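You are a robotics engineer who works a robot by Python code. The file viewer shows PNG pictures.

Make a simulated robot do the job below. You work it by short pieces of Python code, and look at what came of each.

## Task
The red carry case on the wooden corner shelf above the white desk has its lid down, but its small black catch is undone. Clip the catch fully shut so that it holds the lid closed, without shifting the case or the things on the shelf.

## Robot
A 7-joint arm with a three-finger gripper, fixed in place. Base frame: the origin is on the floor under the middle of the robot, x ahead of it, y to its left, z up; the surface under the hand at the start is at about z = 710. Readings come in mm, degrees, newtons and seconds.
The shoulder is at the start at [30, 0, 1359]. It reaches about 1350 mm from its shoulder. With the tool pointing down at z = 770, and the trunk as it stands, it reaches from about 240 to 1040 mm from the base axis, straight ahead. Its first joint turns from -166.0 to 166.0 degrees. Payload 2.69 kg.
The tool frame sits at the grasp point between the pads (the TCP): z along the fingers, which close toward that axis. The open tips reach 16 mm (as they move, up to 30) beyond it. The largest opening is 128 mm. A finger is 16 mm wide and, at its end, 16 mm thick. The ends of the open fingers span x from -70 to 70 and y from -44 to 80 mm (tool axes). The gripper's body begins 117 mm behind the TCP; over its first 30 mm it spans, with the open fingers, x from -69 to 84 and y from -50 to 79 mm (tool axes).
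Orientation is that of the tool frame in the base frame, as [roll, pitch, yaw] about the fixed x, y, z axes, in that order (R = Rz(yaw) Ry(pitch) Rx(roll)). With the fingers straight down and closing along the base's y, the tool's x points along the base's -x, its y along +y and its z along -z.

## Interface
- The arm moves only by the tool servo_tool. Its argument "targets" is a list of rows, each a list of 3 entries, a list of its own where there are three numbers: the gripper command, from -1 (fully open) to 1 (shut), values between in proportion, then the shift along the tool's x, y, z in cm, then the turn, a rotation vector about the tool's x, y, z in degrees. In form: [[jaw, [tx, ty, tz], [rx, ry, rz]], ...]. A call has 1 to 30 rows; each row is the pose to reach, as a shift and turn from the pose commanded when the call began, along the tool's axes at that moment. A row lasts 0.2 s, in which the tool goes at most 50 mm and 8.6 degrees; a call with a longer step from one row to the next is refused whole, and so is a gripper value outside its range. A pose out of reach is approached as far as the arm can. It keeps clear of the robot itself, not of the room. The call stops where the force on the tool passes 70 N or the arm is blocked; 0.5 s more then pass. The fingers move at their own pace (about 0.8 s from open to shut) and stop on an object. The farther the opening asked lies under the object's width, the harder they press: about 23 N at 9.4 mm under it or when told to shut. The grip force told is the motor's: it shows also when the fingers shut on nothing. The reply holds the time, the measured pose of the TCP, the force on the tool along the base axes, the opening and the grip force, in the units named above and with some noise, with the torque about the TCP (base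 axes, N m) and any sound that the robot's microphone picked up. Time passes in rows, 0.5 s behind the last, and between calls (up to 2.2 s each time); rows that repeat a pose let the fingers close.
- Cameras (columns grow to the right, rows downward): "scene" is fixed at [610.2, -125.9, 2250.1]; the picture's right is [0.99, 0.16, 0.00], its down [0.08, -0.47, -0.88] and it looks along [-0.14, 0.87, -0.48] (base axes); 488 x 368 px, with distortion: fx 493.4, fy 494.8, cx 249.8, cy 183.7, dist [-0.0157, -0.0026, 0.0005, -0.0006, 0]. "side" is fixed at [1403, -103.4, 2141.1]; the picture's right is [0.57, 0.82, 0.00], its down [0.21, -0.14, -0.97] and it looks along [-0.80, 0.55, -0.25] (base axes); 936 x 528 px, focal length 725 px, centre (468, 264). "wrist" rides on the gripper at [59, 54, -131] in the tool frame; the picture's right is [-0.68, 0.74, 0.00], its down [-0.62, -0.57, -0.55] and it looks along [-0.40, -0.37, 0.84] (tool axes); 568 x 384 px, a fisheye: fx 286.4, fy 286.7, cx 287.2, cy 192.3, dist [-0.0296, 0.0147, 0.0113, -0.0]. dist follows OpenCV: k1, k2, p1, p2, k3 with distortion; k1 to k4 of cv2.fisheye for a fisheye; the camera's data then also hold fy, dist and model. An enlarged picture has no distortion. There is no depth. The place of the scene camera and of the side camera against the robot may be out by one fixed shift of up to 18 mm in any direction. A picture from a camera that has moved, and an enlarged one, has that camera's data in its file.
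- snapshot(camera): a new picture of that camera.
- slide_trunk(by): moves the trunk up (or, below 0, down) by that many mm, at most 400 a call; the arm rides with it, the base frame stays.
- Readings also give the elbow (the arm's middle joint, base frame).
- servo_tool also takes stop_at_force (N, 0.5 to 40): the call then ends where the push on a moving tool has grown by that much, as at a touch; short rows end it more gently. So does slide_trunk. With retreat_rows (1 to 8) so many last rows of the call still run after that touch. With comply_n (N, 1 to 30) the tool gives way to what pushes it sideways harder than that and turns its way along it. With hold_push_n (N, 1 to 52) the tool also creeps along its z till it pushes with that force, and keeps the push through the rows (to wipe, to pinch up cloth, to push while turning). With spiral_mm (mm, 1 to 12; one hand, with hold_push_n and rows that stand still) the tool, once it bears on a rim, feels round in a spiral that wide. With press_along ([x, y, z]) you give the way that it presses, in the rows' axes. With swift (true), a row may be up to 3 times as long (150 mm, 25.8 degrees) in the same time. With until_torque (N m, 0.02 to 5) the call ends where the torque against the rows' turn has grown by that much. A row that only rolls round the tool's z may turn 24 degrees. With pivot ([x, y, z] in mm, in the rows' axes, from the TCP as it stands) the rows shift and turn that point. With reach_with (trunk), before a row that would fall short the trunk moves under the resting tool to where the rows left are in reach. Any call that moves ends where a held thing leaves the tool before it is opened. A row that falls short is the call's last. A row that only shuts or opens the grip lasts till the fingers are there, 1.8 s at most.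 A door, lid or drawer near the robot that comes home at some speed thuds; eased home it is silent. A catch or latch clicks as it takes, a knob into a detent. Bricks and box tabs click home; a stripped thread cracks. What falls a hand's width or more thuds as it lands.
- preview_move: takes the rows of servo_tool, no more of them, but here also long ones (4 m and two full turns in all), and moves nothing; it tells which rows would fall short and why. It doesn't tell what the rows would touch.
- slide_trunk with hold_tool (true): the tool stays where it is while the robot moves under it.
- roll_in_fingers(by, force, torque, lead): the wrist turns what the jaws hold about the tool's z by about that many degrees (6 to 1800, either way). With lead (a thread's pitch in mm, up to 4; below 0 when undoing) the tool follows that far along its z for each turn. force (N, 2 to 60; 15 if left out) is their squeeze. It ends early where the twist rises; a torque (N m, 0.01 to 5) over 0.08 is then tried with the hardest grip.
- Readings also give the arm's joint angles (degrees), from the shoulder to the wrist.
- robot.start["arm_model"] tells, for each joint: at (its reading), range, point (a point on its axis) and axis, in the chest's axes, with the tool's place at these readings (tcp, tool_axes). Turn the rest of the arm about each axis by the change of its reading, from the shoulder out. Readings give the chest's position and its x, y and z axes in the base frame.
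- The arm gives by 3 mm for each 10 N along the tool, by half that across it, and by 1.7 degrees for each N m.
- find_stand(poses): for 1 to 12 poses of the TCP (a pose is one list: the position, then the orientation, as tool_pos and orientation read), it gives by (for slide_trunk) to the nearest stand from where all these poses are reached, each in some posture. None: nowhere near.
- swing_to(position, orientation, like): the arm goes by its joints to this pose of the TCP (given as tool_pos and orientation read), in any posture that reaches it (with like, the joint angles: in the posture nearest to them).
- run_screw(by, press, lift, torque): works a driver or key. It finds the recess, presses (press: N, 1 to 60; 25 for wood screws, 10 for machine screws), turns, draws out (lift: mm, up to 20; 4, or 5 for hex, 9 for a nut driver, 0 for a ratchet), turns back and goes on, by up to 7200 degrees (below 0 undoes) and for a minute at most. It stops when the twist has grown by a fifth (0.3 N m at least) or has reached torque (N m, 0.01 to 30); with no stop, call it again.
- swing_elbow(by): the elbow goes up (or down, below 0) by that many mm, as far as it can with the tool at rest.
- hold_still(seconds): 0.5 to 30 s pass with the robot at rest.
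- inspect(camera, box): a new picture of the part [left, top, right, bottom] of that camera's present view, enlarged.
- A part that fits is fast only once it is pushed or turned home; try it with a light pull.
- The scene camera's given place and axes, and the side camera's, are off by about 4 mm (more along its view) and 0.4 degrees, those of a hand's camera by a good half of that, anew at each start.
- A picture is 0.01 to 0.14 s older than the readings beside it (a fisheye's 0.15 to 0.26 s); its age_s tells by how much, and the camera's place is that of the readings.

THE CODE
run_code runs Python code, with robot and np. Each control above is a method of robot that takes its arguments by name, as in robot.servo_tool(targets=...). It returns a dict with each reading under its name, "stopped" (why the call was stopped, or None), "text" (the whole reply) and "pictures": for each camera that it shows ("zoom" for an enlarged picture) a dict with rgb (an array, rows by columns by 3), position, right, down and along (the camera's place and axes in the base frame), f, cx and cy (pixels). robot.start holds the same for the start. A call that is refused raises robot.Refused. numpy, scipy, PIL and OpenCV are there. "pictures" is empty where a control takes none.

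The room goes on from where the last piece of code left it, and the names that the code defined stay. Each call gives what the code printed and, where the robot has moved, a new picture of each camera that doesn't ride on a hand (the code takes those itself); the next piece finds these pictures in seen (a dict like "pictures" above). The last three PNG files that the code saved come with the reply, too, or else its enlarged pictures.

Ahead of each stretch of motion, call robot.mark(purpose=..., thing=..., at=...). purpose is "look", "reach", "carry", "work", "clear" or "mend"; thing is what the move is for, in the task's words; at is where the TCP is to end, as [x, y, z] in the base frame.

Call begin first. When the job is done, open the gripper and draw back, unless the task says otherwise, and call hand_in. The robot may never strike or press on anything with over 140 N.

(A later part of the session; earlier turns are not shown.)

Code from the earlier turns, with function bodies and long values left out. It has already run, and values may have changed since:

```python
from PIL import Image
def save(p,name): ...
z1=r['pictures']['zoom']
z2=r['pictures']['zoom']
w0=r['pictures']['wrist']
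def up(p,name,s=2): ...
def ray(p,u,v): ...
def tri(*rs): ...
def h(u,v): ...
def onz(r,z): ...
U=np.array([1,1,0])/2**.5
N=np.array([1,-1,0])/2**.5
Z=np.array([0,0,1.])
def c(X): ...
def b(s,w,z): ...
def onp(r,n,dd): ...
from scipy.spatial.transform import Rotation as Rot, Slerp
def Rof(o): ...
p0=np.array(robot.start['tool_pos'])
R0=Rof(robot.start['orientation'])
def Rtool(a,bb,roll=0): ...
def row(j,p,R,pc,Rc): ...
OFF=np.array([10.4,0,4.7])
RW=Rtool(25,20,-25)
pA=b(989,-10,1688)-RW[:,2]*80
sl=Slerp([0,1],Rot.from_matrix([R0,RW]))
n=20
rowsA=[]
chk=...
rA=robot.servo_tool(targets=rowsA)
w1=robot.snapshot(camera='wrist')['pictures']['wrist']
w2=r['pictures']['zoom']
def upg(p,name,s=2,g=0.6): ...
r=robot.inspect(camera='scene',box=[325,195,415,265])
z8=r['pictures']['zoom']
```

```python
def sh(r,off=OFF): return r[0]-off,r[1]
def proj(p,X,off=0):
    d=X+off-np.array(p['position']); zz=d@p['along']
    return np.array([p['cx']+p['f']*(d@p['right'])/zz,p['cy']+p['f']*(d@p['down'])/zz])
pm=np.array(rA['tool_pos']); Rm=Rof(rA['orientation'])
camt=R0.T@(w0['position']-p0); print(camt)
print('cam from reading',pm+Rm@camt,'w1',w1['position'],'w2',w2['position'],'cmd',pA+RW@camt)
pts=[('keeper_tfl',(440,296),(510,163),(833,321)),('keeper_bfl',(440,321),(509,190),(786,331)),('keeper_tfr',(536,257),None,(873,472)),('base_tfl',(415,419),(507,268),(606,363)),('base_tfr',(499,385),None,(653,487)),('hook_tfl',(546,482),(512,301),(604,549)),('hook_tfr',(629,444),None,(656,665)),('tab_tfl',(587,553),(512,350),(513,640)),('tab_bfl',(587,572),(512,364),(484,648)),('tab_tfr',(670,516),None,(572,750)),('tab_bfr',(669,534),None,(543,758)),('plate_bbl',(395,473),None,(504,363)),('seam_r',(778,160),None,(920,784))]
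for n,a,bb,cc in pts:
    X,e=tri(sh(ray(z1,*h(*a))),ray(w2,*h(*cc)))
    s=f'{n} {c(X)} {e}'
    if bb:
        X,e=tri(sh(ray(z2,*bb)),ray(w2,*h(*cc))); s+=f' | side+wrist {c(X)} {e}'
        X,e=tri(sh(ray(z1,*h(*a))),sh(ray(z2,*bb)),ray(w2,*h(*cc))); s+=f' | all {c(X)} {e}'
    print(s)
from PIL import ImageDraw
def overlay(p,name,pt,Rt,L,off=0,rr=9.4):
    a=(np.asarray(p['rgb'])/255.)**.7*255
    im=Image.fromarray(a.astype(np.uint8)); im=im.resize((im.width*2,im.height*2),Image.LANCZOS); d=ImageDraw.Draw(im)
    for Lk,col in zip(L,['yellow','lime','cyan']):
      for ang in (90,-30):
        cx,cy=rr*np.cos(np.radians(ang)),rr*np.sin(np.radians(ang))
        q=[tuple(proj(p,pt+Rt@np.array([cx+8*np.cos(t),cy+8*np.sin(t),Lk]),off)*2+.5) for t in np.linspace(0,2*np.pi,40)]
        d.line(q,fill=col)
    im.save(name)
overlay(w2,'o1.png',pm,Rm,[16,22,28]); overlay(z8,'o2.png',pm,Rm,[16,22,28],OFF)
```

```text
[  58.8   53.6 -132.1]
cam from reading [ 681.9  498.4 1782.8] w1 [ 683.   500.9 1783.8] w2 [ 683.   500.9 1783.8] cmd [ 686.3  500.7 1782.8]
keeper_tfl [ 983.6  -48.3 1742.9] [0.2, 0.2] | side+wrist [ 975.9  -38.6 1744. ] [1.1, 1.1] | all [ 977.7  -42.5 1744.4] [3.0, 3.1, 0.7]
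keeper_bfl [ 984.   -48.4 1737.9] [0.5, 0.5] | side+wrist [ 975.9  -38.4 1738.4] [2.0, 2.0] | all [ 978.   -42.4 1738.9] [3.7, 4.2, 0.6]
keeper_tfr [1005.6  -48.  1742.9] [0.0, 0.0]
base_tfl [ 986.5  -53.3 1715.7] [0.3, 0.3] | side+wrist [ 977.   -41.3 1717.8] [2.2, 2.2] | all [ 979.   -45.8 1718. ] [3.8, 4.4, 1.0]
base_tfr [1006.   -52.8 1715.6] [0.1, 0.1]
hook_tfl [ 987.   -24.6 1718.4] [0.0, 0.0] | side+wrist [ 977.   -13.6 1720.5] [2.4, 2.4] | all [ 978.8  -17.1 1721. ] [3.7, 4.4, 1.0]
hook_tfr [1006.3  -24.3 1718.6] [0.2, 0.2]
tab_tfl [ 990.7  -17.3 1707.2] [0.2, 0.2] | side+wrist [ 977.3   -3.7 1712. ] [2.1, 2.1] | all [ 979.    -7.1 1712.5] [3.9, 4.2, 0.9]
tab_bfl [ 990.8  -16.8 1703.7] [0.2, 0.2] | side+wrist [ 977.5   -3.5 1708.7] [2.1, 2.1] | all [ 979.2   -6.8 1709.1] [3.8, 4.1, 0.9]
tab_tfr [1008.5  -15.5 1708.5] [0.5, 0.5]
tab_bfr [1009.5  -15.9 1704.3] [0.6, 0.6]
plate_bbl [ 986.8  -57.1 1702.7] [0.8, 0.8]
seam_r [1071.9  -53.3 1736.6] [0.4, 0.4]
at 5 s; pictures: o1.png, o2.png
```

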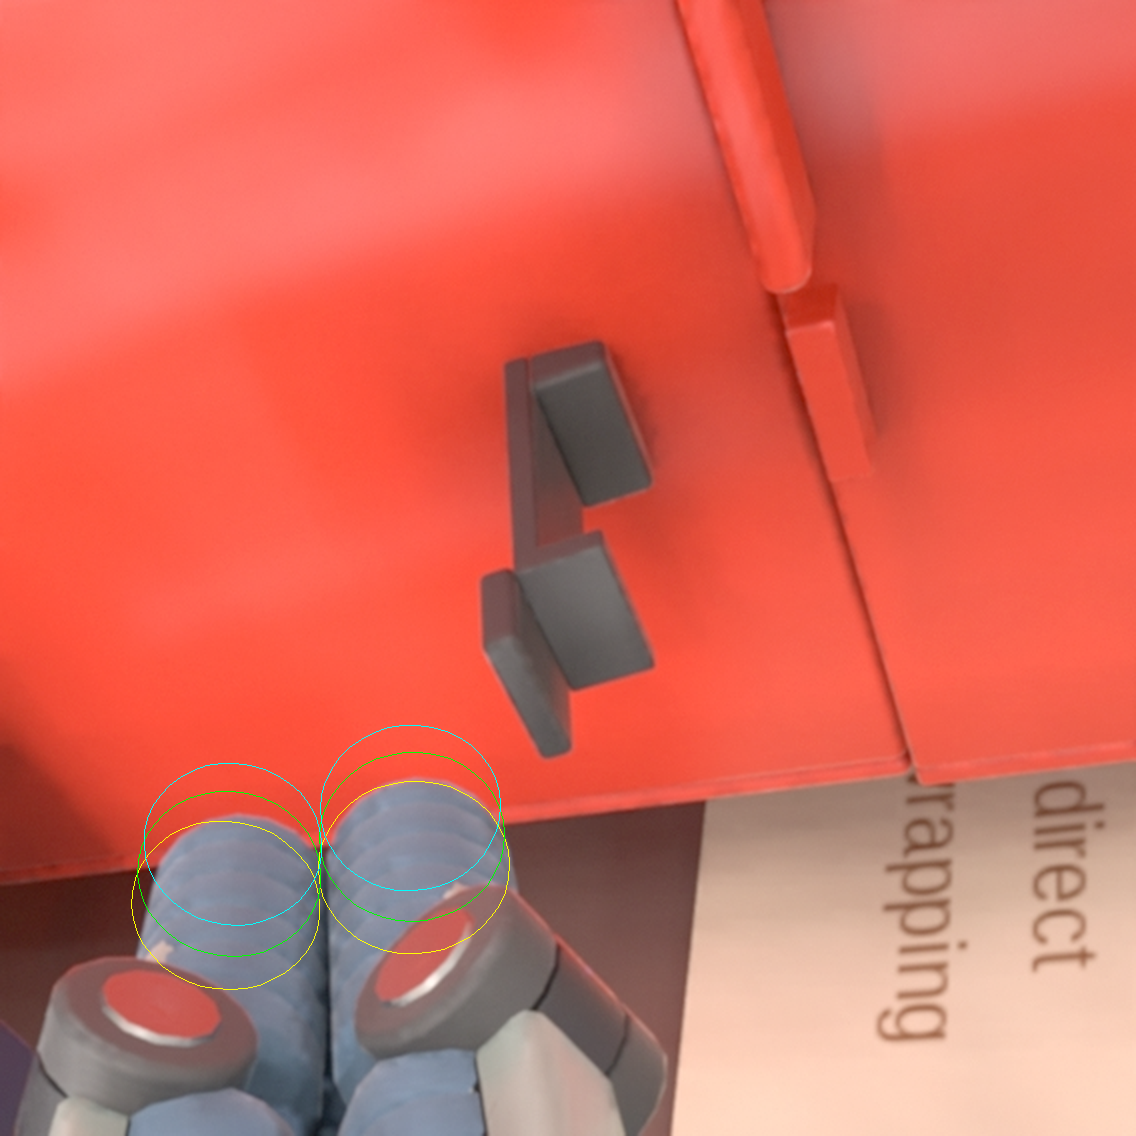

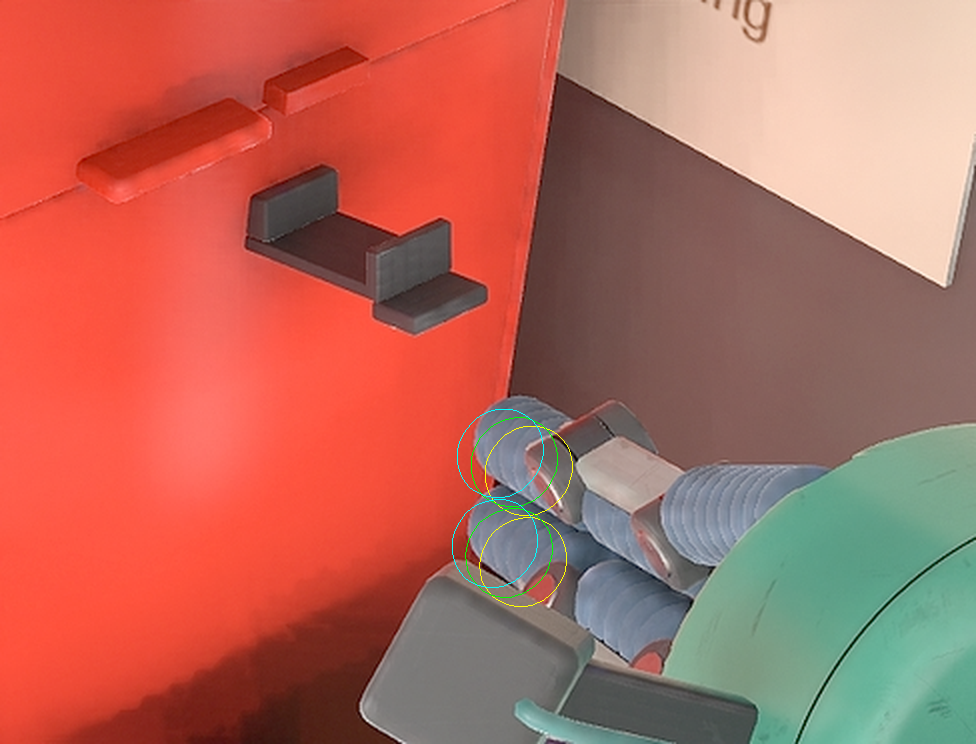

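```python
r=robot.snapshot(camera='wrist'); print({k:v for k,v in r.items() if k!='pictures'}); ww=r['pictures']['wrist']; print(ww['position'])
def camR(p): return np.c_[p['right'],p['down'],p['along']]
Rct=R0.T@camR(w0)
def toolfromcam(p):
    Rt=camR(p)@Rct.T; return np.array(p['position'])-Rt@camt,Rt
pt,Rt=toolfromcam(w2); print(pt,c(pt),np.degrees(Rot.from_matrix(RW.T@Rt).as_rotvec()))
overlay(w2,'o1.png',pt,Rt,[14,17,20]); overlay(z8,'o2.png',pt,Rt,[14,17,20],OFF)
r=robot.inspect(camera='side',box=[570,320,670,400]); z9=r['pictures']['zoom']; save(z9,'z9.png')
```

```text
{'stopped': None, 'text': 'taken', 'taken': ''}
[ 683.   500.9 1783.8]
[ 715.6  635.8 1716.6] [ 955.6   56.4 1716.6] [ 0.1 -0.3 -0. ]
at 5 s; pictures: o1.png, o2.png, z9.png
```

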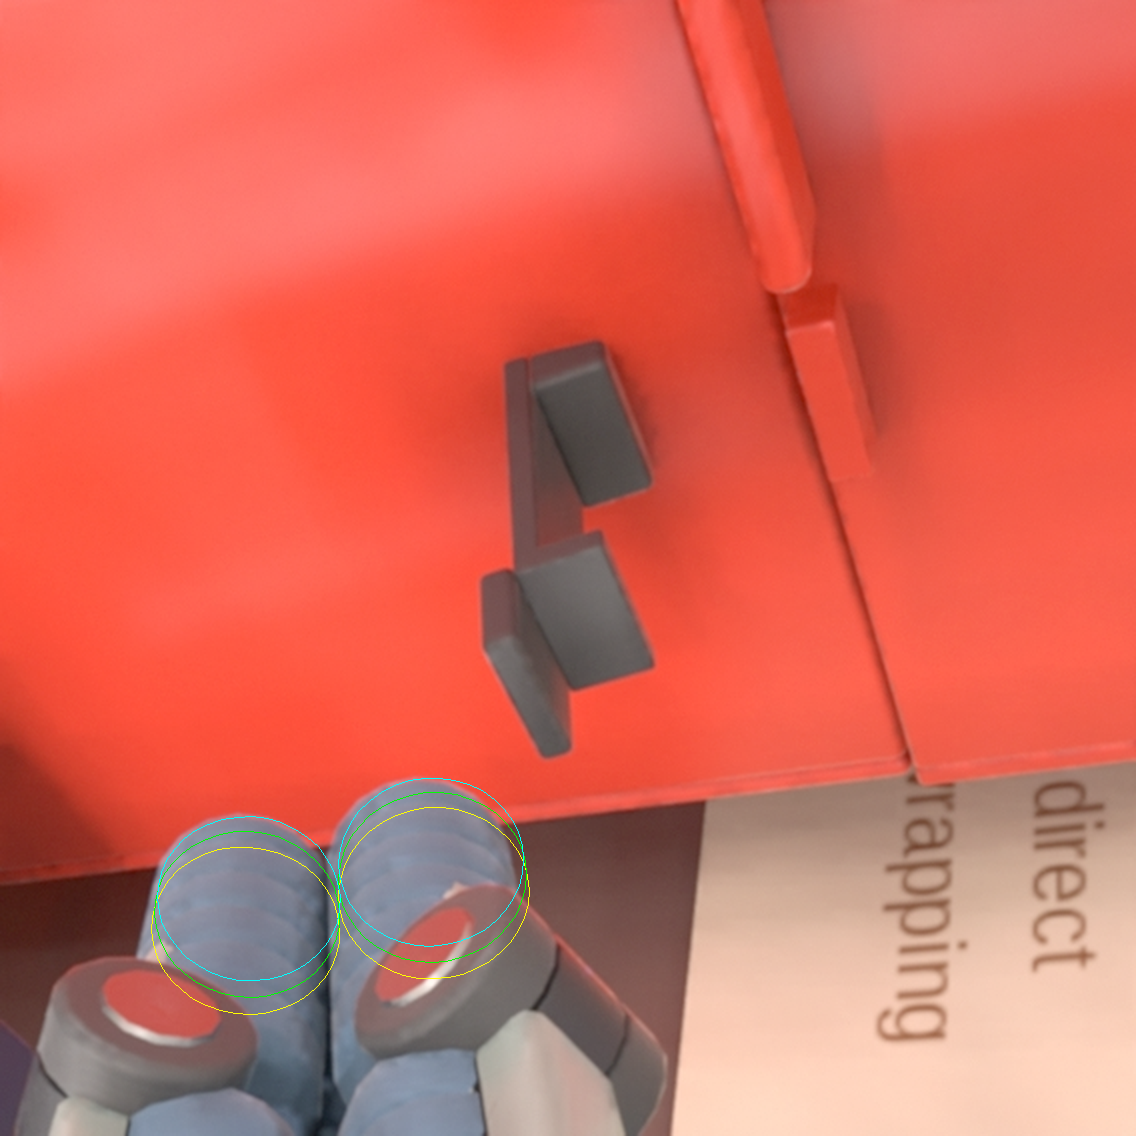

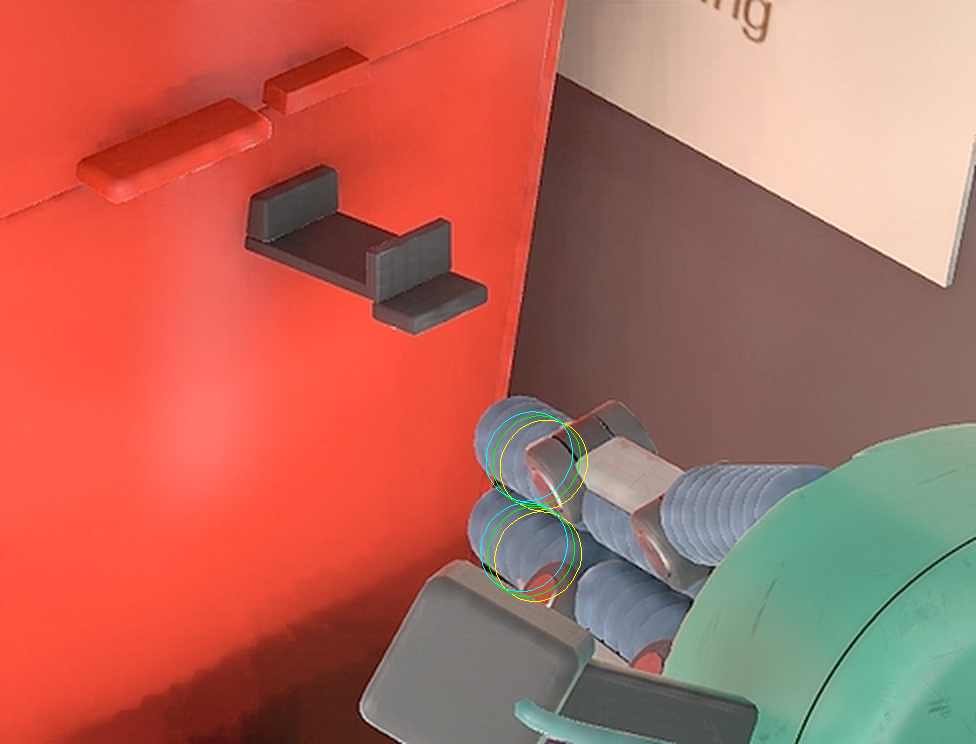

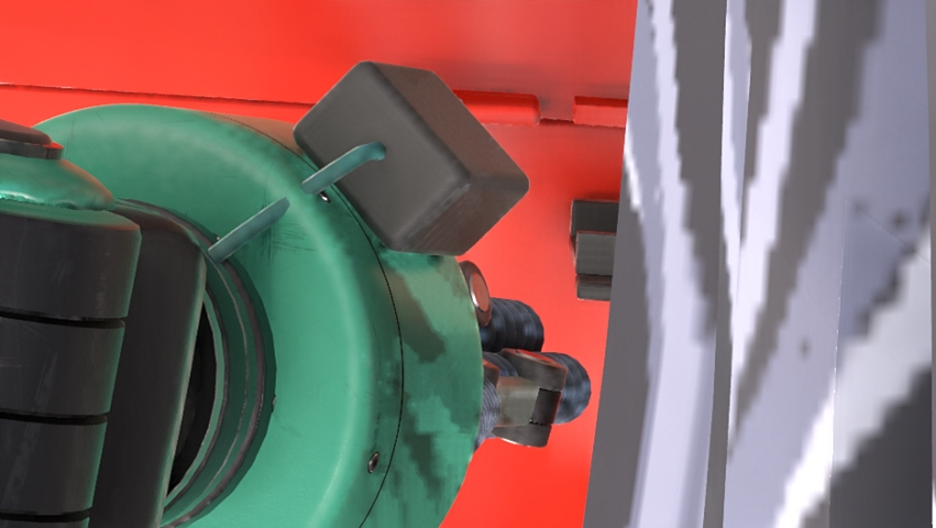

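```python
Ft=pt+Rt@np.array([0,9.4,21]); print('tip',c(Ft))
def offs(p,uv):
    o,d=ray(p,*uv); v=o-Ft; return v-d*(v@d)
def offs2(p,uv):
    o,d=ray(p,*uv); v=o-OFF-Ft; return OFF+v-d*(v@d)
oS=offs2(z8,h(518,441)); oD=offs2(z9,(517,325)); oW=offs(w2,h(419,863)); print(oS,oD,oW)
Q={}
for n,a,bb,cc in pts:
    rs=[sh(ray(z1,*h(*a)),oS),sh(ray(w2,*h(*cc)),oW)]
    if bb: rs.append(sh(ray(z2,*bb),oD))
    X,e=tri(*rs); Q[n]=c(X); s=f'{n} {c(X)} {e}'
    if bb: s+=f' fixed only {c(tri(rs[0],rs[2])[0])}'
    print(s)
sl_=np.mean([Q[k][0] for k in ('base_tfl','hook_tfl','tab_tfl')])
for n,a in [('plate_back_bot',(504,363)),('plate_back_top',(528,358)),('base_top_back',(603,341)),('base_top_front',(606,363)),('base_bot_front',(535,392)),('plate_front_bot',(514,570)),('hook_top_back',(602,531)),('hook_top_front',(604,549)),('tab_back_bot',(481,578)),('tab_back_top',(511,569)),('tab_front_bot',(484,648)),('tab_front_top',(513,640)),('keeper_top_back',(835,284)),('keeper_top_front',(833,321)),('keeper_bot_front',(786,331))]:
    print(n,c(onp(sh(ray(w2,*h(*a)),oW),U,sl_-(1 if 'keeper' in n else 0))))
```

```text
tip [ 961.7   34.2 1717.4]
[8.7 1.4 6.5] [11.4 -0.6  2. ] [ 0.2 -0.4 -1. ]
keeper_tfl [ 976.1  -39.5 1746.2] [0.8, 0.2, 0.6] fixed only [ 976.1  -39.3 1746.5]
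keeper_bfl [ 976.4  -39.4 1740.8] [1.5, 0.6, 1.8] fixed only [ 976.6  -39.2 1740.6]
keeper_tfr [ 999.3  -40.8 1745.7] [0.5, 0.5]
base_tfl [ 977.4  -42.7 1720.1] [1.4, 0.6, 2.0] fixed only [ 977.5  -42.9 1719.7]
base_tfr [ 997.9  -44.  1720.1] [0.4, 0.4]
hook_tfl [ 977.3  -14.4 1723. ] [1.3, 0.8, 2.1] fixed only [ 977.4  -14.4 1722.5]
hook_tfr [ 997.7  -15.9 1723.3] [0.5, 0.5]
tab_tfl [ 977.4   -4.5 1714.6] [1.5, 0.5, 1.9] fixed only [ 977.5   -4.5 1714.3]
tab_bfl [ 977.6   -4.1 1711.2] [1.3, 0.6, 1.9] fixed only [ 977.6   -4.1 1710.9]
tab_tfr [ 998.7   -6.5 1714.2] [0.4, 0.4]
tab_bfr [ 999.2   -6.5 1710.5] [0.3, 0.3]
plate_bbl [ 978.8  -47.5 1708. ] [0.7, 0.7]
seam_r [1065.4  -47.1 1739.1] [0.6, 0.6]
plate_back_bot [ 977.4  -46.6 1708.1]
plate_back_top [ 977.4  -46.5 1711.1]
base_top_back [ 977.4  -46.4 1720. ]
base_top_front [ 977.4  -42.7 1720.7]
base_bot_front [ 977.4  -40.7 1712.7]
plate_front_bot [ 977.4  -14.3 1713.8]
hook_top_back [ 977.4  -17.5 1723.2]
hook_top_front [ 977.4  -14.9 1723.7]
tab_back_bot [ 977.4  -14.  1710.1]
tab_back_top [ 977.4  -14.5 1713.5]
tab_front_bot [ 977.4   -4.1 1711.9]
tab_front_top [ 977.4   -4.6 1715.1]
keeper_top_back [ 976.4  -45.5 1745.8]
keeper_top_front [ 976.4  -40.  1745.9]
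keeper_bot_front [ 976.4  -40.1 1741. ]
at 5 s; pictures: none, as the robot has not moved
```

```python
SC=987.5; H=np.array([-45.0,1719.0])
def fr(th):
    th=np.radians(th); return np.array([np.cos(th),np.sin(th)]),np.array([np.sin(th),-np.cos(th)])
ea,et=fr(10)
for n,q in [('tab_back_bot',(-14,1710.1)),('tab_front_bot',(-4.1,1711.9)),('hook_top_back',(-17.5,1723.2)),('plate_back_bot',(-46.6,1708.1))]:
    print(n,(np.array(q)-H)@ea,(np.array(q)-H)@et)
# finger surface points (tool frame)
cl=[];fid=[]
for k,ang in enumerate((90,-30,210)):
    cx,cy=9.4*np.cos(np.radians(ang)),9.4*np.sin(np.radians(ang))
    prof=[(8,z) for z in np.arange(-15,20.6,1)]+[(5.5+2.5*np.cos(t),20.5+2.5*np.sin(t)) for t in np.linspace(0,np.pi/2,7)]+[(3,23),(0,23)]
    for rr,zz in prof:
        for t in np.linspace(0,2*np.pi,48,endpoint=False):
            cl.append([cx+rr*np.cos(t),cy+rr*np.sin(t),zz]);fid.append(k)
cl=np.array(cl);fid=np.array(fid)
B=np.array([U,N,Z]); clc=(B@RW@cl.T).T
TA,TT=33.0,14.1
def tcp_at(th,extra=0):
    ea,et=fr(th)
    e2,t2=fr(max(th,30))
    i=np.argmin(np.where(fid==0,clc[:,1:]@t2,1e9))
    q=H+TA*ea+(TT+extra)*et
    return np.array([SC+ -1.0*(th-50)/40,q[0],q[1]])-clc[i]
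def clear(tc,th):
    ea,et=fr(th); X=clc+tc; L=np.c_[X[:,0]-SC,(X[:,1:]-H)@ea,(X[:,1:]-H)@et]
    out=[]
    for lo,hi in [((-10,29,10.8),(10,39,14.1)),((-10,-3.5,7.5),(10,29.3,10.5))]:
        lo,hi=np.array(lo),np.array(hi); d=np.maximum(lo-L,L-hi)
        out.append(np.linalg.norm(np.maximum(d,0),axis=1)+np.minimum(d.max(1),0))
    d=np.min(out,0); return np.array([d[fid==k].min() for k in range(3)])
for th in range(10,91,10): print(th,tcp_at(th),clear(tcp_at(th),th))
a0=c(pA); a3=tcp_at(10); tang=tcp_at(14)-a3; tang/=np.linalg.norm(tang)
a1=a0+np.array([10,-16,-16]); a2=a3-tang*18+np.array([0,2,0])
tt=np.linspace(0,1,400)[:,None]
bz=(1-tt)**3*a0+3*(1-tt)**2*tt*a1+3*(1-tt)*tt**2*a2+tt**3*a3
arc=np.array([tcp_at(th) for th in np.linspace(10,70,61)])
from scipy.ndimage import gaussian_filter1d
ths=np.linspace(10,90,81); full=np.array([tcp_at(th) for th in ths])
co=[np.polyfit(ths,full[:,k],4 if k else 1) for k in range(3)]
def arcp(th): return np.array([np.polyval(k,th) for k in co])
a3=arcp(10); a2=a3+np.array([-1,3,-18]); bz=(1-tt)**3*a0+3*(1-tt)**2*tt*a1+3*(1-tt)*tt**2*a2+tt**3*a3
path=np.vstack([bz,[arcp(th) for th in np.linspace(10.5,70,120)]])
sd=np.r_[0,np.cumsum(np.linalg.norm(np.diff(path,axis=0),axis=1))]; print(sd[-1])
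n=23; ss=np.linspace(0,sd[-1],n+1)[1:]
wp=np.array([[np.interp(s,sd,path[:,k]) for k in range(3)] for s in ss])
for q in wp: print(q,clear(q,10))
rowsB=[row(1,b(*q),RW,pA,RW) for q in wp]
print(robot.preview_move(targets=rowsB)['text'])
```

```text
tab_back_bot 28.983571562142753 14.147882509483582
tab_front_bot 39.045735036764114 14.094345512964038
hook_top_back 27.811535554036837 0.6391323231892658
plate_back_bot -3.468457541389091 10.456567423566069
10 [ 982.8   14.8 1702.4] [-1.  14.6 10.2]
20 [ 982.6   15.6 1708.6] [-0.2 15.6 11.2]
30 [ 982.3   15.4 1714.9] [-0.  15.4 11.9]
40 [ 982.8   15.  1721.5] [-0.  14.7 12.2]
50 [ 982.3   13.1 1727.8] [-0.  13.9 12.2]
60 [ 982.9   10.1 1733.4] [ 0.  13.1 11.8]
70 [ 983.2    6.4 1739. ] [ 0.  12.  11.1]
80 [ 983.7    1.6 1743.4] [-0.  10.6 10.3]
90 [ 984.3   -3.7 1748.1] [0.  8.  9.2]
99.12538267055969
[ 959.    55.3 1712.6] [35.9 41.6 41.3]
[ 960.8   52.4 1710. ] [32.2 38.9 38.5]
[ 962.6   49.4 1707.5] [28.6 36.4 35.9]
[ 964.4   46.4 1705.1] [25.1 34.1 33.6]
[ 966.3   43.2 1702.8] [21.8 32.1 31.3]
[ 968.2   40.  1700.6] [18.7 30.4 29.3]
[ 970.2   36.7 1698.7] [15.9 28.9 27.4]
[ 972.1   33.3 1696.9] [13.6 27.8 25.7]
[ 974.2   29.8 1695.5] [11.8 26.9 24.1]
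[ 976.3   26.1 1694.5] [10.5 26.1 22.5]
[ 978.4   22.4 1694.3] [ 9.1 24.9 20.6]
[ 980.3   18.8 1695.5] [ 6.7 22.5 18. ]
[ 981.7   16.1 1698.5] [ 2.9 18.7 14.2]
[ 982.3   14.8 1702.6] [-1.  14.5 10. ]
[ 982.4   15.4 1706.8] [-1.6 10.8  6.4]
[ 982.5   15.8 1711.1] [-1.6  6.9  3.2]
[ 982.6   15.7 1715.4] [-1.6  2.9  1.4]
[ 982.8   15.3 1719.7] [-1.6 -0.9  1.2]
[ 982.9   14.4 1723.9] [ 2.2 -1.6  1.3]
[ 983.    13.1 1728. ] [ 6.5 -1.6  1.7]
[ 983.1   11.3 1731.9] [ 9.9 -1.6  2.9]
[ 983.2    9.  1735.6] [12.6 -1.2  5.3]
[ 983.3    6.3 1739. ] [15.7  2.6  8.5]
every row is in reach
at 5 s; pictures: scene, side
```

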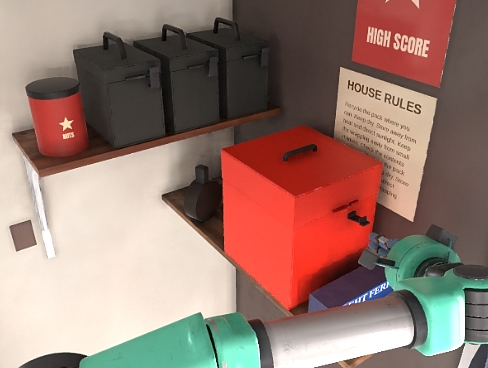

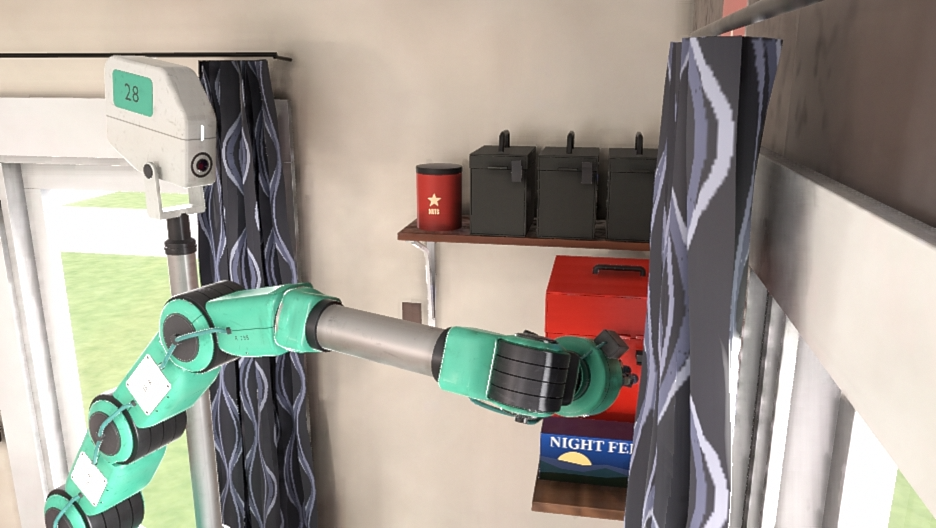

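```python
idx=[0,2,4,6,8,10,11]
pB=b(*(wp[11]+np.array([1.5,-2.5,0.5])))
way=[b(*wp[i]) for i in idx[:-1]]+[pB]
robot.mark(purpose='reach',thing='small black catch of the red carry case',at=[float(v) for v in pB])
rB=robot.servo_tool(targets=[row(1,q,RW,pA,RW) for q in way]); print(rB['text'])
print(c(pB),c(np.array(rB['tool_pos'])))
w3=robot.inspect(camera='wrist',box=[230,75,380,185])['pictures']['zoom']; upg(w3,'w3.png')
z10=robot.inspect(camera='scene',box=[320,185,400,245])['pictures']['zoom']; up(z10,'z10.png')
print(c(toolfromcam(w3)[0]))
```

```text
t: 6.5
tool_pos: [703.8, 681.9, 1695.4]
orientation: [111.9, 23.3, -151.0]
wrist_force: [0.3, -0.6, -0.3]
torque: [-0.02, 0.0, 0.0]
finger_gap: 2.5
gripper_force: 22.7
joint angles: [-29.7, 36.4, 1.1, 55.3, 70.2, 79.8, -24.4]
elbow: [349.1, 184.3, 1770.4]
joints allow a turn about the tool's z of: [190.0, -150.0]
trunk travel left (down, up): [-306.0, 44.0]
chest position: [-0.3, 0.7, 1360.8]
chest axes: [[1.0, -0.0002, -0.0001], [0.0002, 1.0, -0.0001], [0.0001, 0.0001, 1.0]]
[ 981.8   16.3 1696. ] [ 979.8   15.5 1695.4]
[ 981.1   12.3 1695.5]
at 6 s; pictures: scene, side, w3.png, z10.png
```

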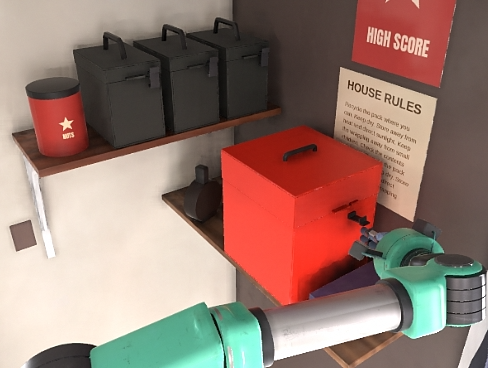

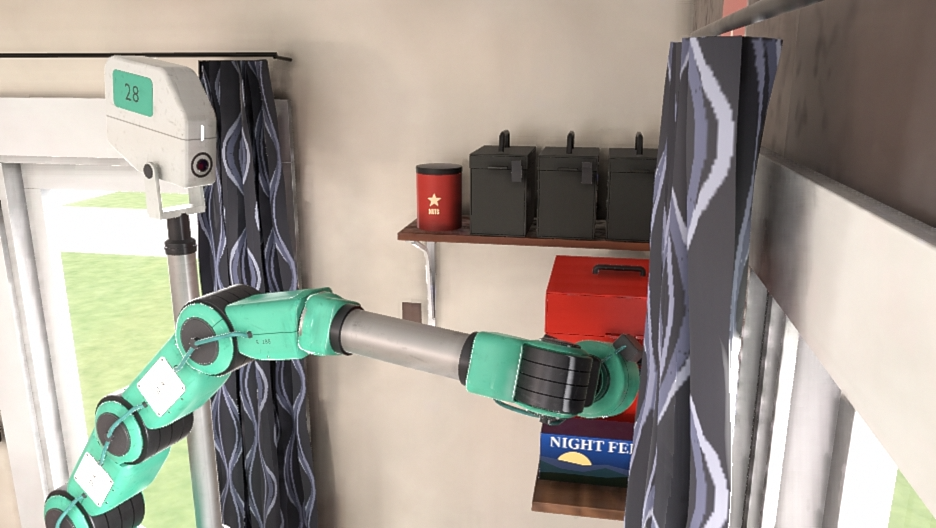

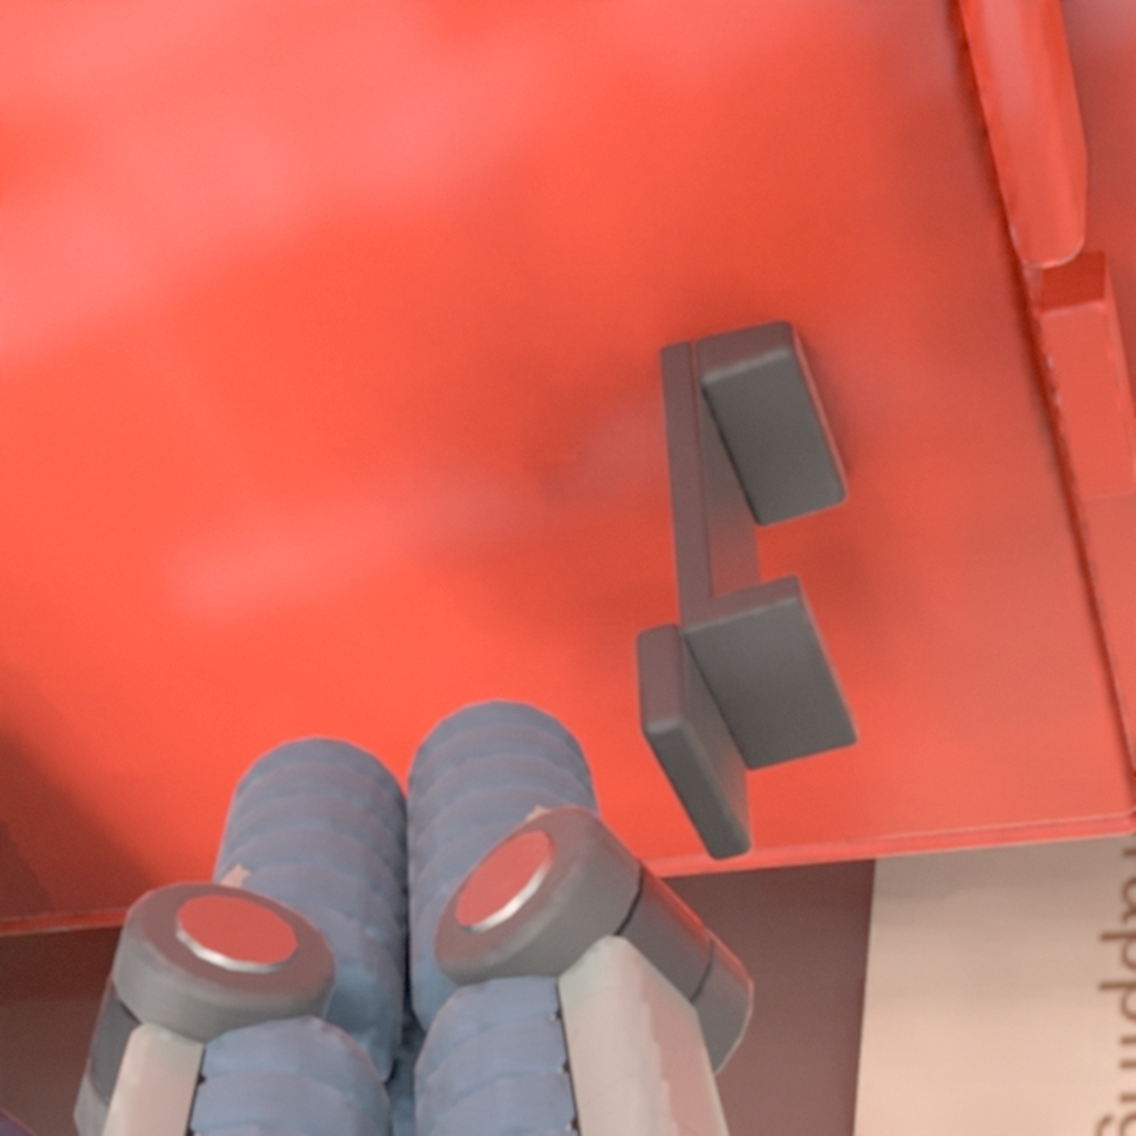

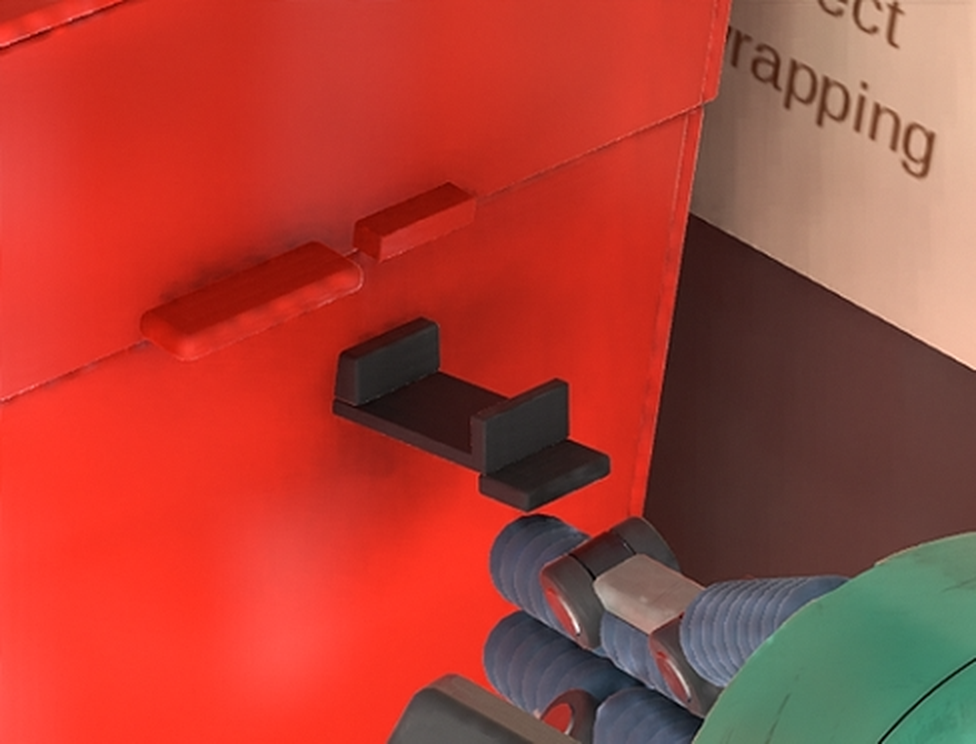

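```python
obs={'keeper_tfl':(1104,301),'base_tfl':(793,353),'base_tfr':(848,502),'hook_tfl':(802,599),'hook_tfr':(859,742),'tab_tfl':(682,724),'tab_bfl':(643,733),'tab_tfr':(752,851),'tab_bfr':(714,860),'plate_bbl':(661,347)}
A=[];bb=[]
for k,uv in obs.items():
    print(k,proj(w3,b(*Q[k]),oW)*2+.5,uv)
    o,d=ray(w3,*h(*uv)); M=np.eye(3)-np.outer(d,d); A.append(M); bb.append(M@(o-b(*Q[k])))
A=np.vstack(A+[np.eye(3)*.3]); bb=np.concatenate(bb+[oW*.3]); o3=np.linalg.lstsq(A,bb,rcond=None)[0]; print('offset',c(o3),c(oW))
X,e=tri(sh(ray(w3,*h(499,785)),o3),sh(ray(z10,*h(538,565)),oS)); print('tip',c(X),e,'tcp',c(X-RW@np.array([0,9.4,21])))
for nm,pp in (('cmd',pB),('read',np.array(rB['tool_pos'])),('cam',toolfromcam(w3)[0])):
    print(nm,proj(z10,pp+RW@np.array([0,9.4,21]),oS)*2+.5,proj(w3,pp+RW@np.array([0,9.4,21]),o3)*2+.5)
```

```text
keeper_tfl [1099.1  312.4] (1104, 301)
base_tfl [774.4 363.5] (793, 353)
base_tfr [836.2 517.4] (848, 502)
hook_tfl [777.5 625.8] (802, 599)
hook_tfr [848.1 763.1] (859, 742)
tab_tfl [659. 746.] (682, 724)
tab_bfl [618.1 755.8] (643, 733)
tab_tfr [736.5 872.8] (752, 851)
tab_bfr [697.3 879.8] (714, 860)
plate_bbl [648.8 362.7] (661, 347)
offset [ 1.  -2.4 -0.2] [-0.2  0.4 -1. ]
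tip [ 993.6  -13.1 1691.3] [0.1, 0.1] tcp [ 987.6    9.1 1690.5]
cmd [550.3 568.8] [519.8 807.3]
read [537.8 573.8] [505.8 787.4]
cam [528.5 561.7] [517.7 765. ]
at 6 s; pictures: none, as the robot has not moved
```

```python
wpts=[np.array([982.3,15.2,1699.5])]+[arcp(t) for t in list(range(11,72,6))+[75,78,80,82,84,86,88,90]]
wpts+=[arcp(90)+np.array([0,-e,0.1*e]) for e in (1,2,3)]
wpts=[q+np.array([1.0,0,0]) for q in wpts]
pC=b(*wpts[-1])
robot.mark(purpose='work',thing='small black catch of the red carry case',at=[float(v) for v in pC])
rC=robot.servo_tool(targets=[row(1,b(*q),RW,pB,RW) for q in wpts],stop_at_force=6); print(rC['text'])
print(c(pC),c(np.array(rC['tool_pos'])),c(np.array(rC['wrist_force'])))
w4=robot.inspect(camera='wrist',box=[210,75,360,185])['pictures']['zoom']; upg(w4,'w4.png')
z11=robot.inspect(camera='scene',box=[315,180,395,240])['pictures']['zoom']; up(z11,'z11.png')
print(c(toolfromcam(w4)[0]))
```

```text
t: 11.5
tool_pos: [690.6, 700.1, 1748.7]
orientation: [111.9, 23.5, -151.1]
wrist_force: [1.8, -1.5, -0.6]
torque: [-0.02, -0.01, 0.03]
finger_gap: 2.5
gripper_force: 22.5
joint angles: [-31.2, 38.2, -1.4, 49.8, 69.1, 80.6, -17.8]
elbow: [346.2, 192.5, 1770.2]
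joints allow a turn about the tool's z of: [190.0, -150.0]
trunk travel left (down, up): [-306.0, 44.0]
chest position: [-0.0, 0.6, 1360.8]
chest axes: [[1.0, -0.0002, -0.0003], [0.0002, 1.0, 0.0], [0.0003, 0.0, 1.0]]
[ 984.7   -6.7 1748.4] [ 983.4   -6.7 1748.7] [ 0.2  2.3 -0.6]
[ 984.3   -8.7 1748.9]
at 12 s; pictures: scene, side, w4.png, z11.png
```

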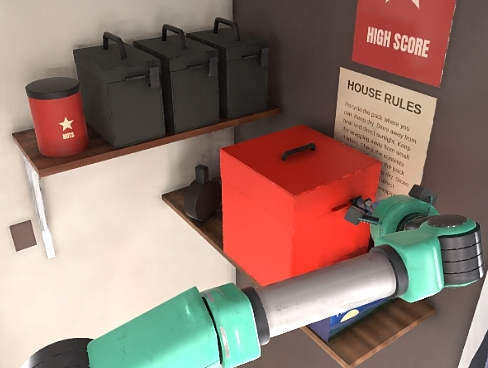

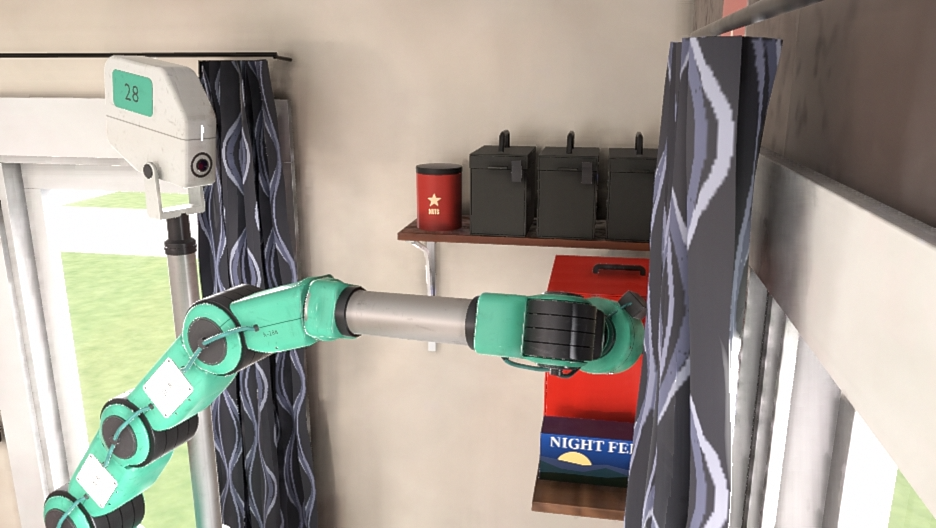

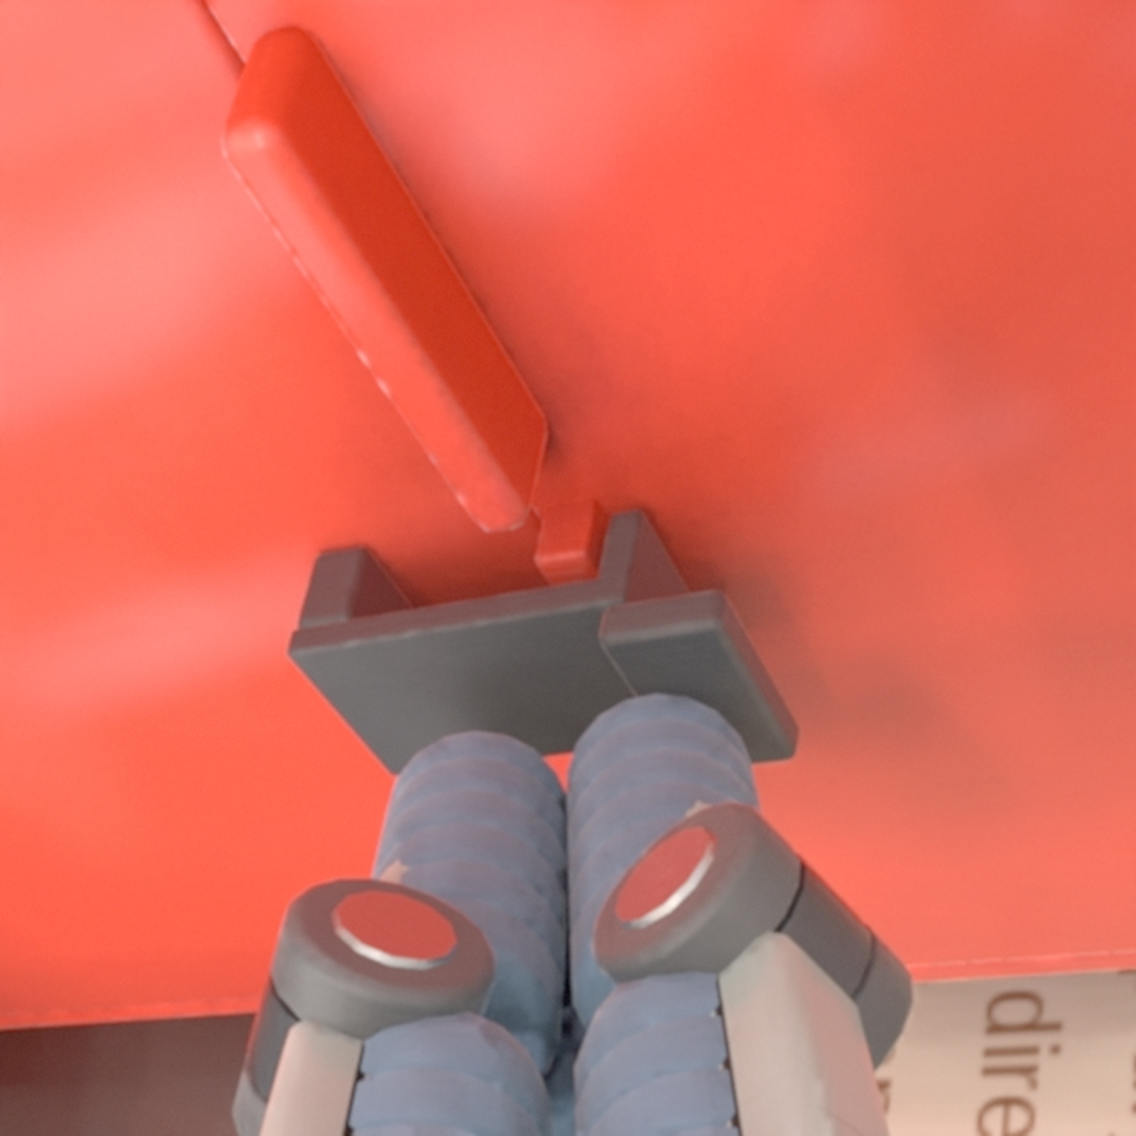

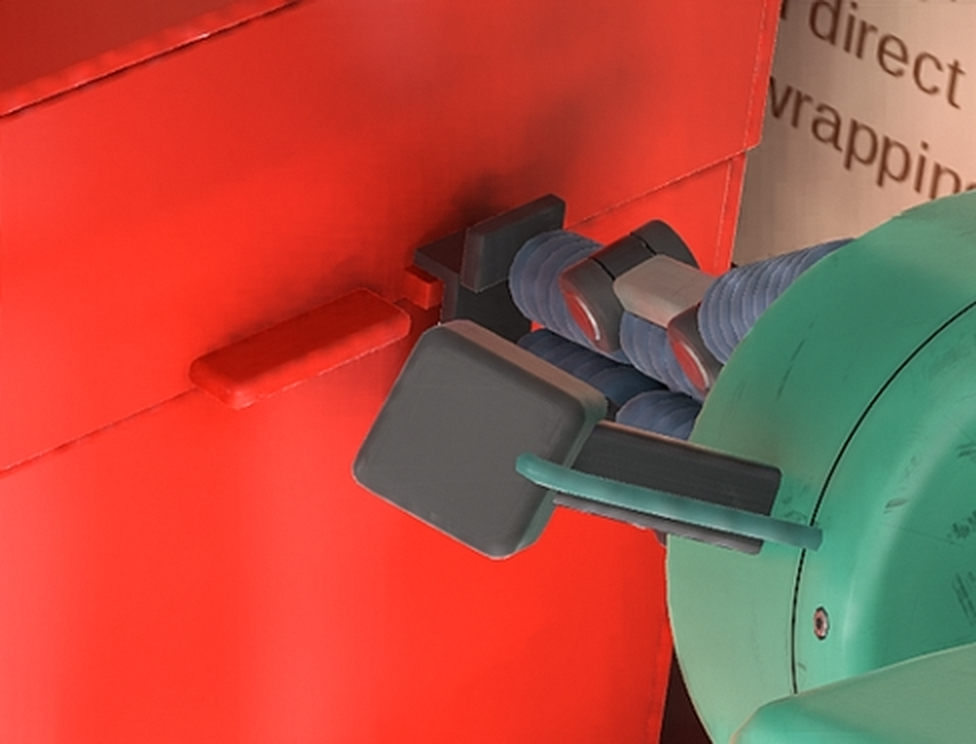

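```python
print({k:v for k,v in rC.items() if k not in('pictures','text')})
G={}
for n,a in [('plate_out_bot',(289,653)),('plate_in_bot',(296,631)),('plate_in_top',(597,579)),('plate_out_top',(606,602)),('base_in_bot',(320,551)),('base_in_top',(362,546)),('hook_in_bot',(611,515)),('hook_in_top',(641,509)),('tab_out_bot',(601,641)),('tab_out_top',(720,624)),('tab_in_bot',(608,607)),('tab_in_top',(722,589)),('keeper_top_back',(596,500)),('keeper_top_front',(586,551)),('keeper_bot_front',(535,560)),('keeper_bot_back',(543,508))]:
    G[n]=c(onp(sh(ray(w4,*h(*a)),oW),U,977.4-(1 if 'keeper' in n else 0))); print(n,G[n])
for a,bb in [('plate_in_bot','plate_in_top'),('plate_out_bot','plate_out_top'),('base_in_bot','hook_in_top'),('tab_in_bot','tab_in_top'),('keeper_bot_front','keeper_top_front')]:
    d=G[bb]-G[a]; print(a,bb,np.degrees(np.arctan2(d[1],d[2])))
z12=robot.inspect(camera='scene',box=[200,110,460,368])['pictures']['zoom']; up(z12,'z12.png')
z13=robot.inspect(camera='side',box=[480,240,760,528])['pictures']['zoom']; save(z13,'z13.png')
w5=robot.inspect(camera='wrist',box=[240,115,335,175])['pictures']['zoom']; upg(w5,'w5.png')
```

```text
{'stopped': None, 't': 11.5, 'tool_pos': [690.6, 700.1, 1748.7], 'orientation': [111.9, 23.5, -151.1], 'wrist_force': [1.8, -1.5, -0.6], 'torque': [-0.02, -0.01, 0.03], 'finger_gap': 2.5, 'gripper_force': 22.5, 'joint angles': [-31.2, 38.2, -1.4, 49.8, 69.1, 80.6, -17.8], 'elbow': [346.2, 192.5, 1770.2], "joints allow a turn about the tool's z of": [190.0, -150.0], 'trunk travel left (down, up)': [-306.0, 44.0], 'chest position': [-0.0, 0.6, 1360.8], 'chest axes': [[1.0, -0.0002, -0.0003], [0.0002, 1.0, 0.0], [0.0003, 0.0, 1.0]]}
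plate_out_bot [ 977.4  -39.8 1717.5]
plate_in_bot [ 977.4  -42.3 1717.5]
plate_in_top [ 977.4  -42.4 1747.5]
plate_out_top [ 977.4  -39.8 1748.8]
base_in_bot [ 977.4  -51.5 1717.6]
base_in_top [ 977.4  -51.2 1722.2]
hook_in_bot [ 977.4  -49.3 1747.6]
hook_in_top [ 977.4  -49.4 1750.4]
tab_out_bot [ 977.4  -35.7 1749.1]
tab_out_top [ 977.4  -35.6 1759.6]
tab_in_bot [ 977.4  -39.2 1749.1]
tab_in_top [ 977.4  -39.1 1759.2]
keeper_top_back [ 976.4  -50.4 1746.4]
keeper_top_front [ 976.4  -44.8 1746.5]
keeper_bot_front [ 976.4  -44.8 1741.7]
keeper_bot_back [ 976.4  -50.6 1741.3]
plate_in_bot plate_in_top -0.23522724812753937
plate_out_bot plate_out_top 0.15919709380105962
base_in_bot hook_in_top 3.749664156551413
tab_in_bot tab_in_top 0.2718302803450104
keeper_bot_front keeper_top_front 0.019693785337392706
at 12 s; pictures: z12.png, z13.png, w5.png
```

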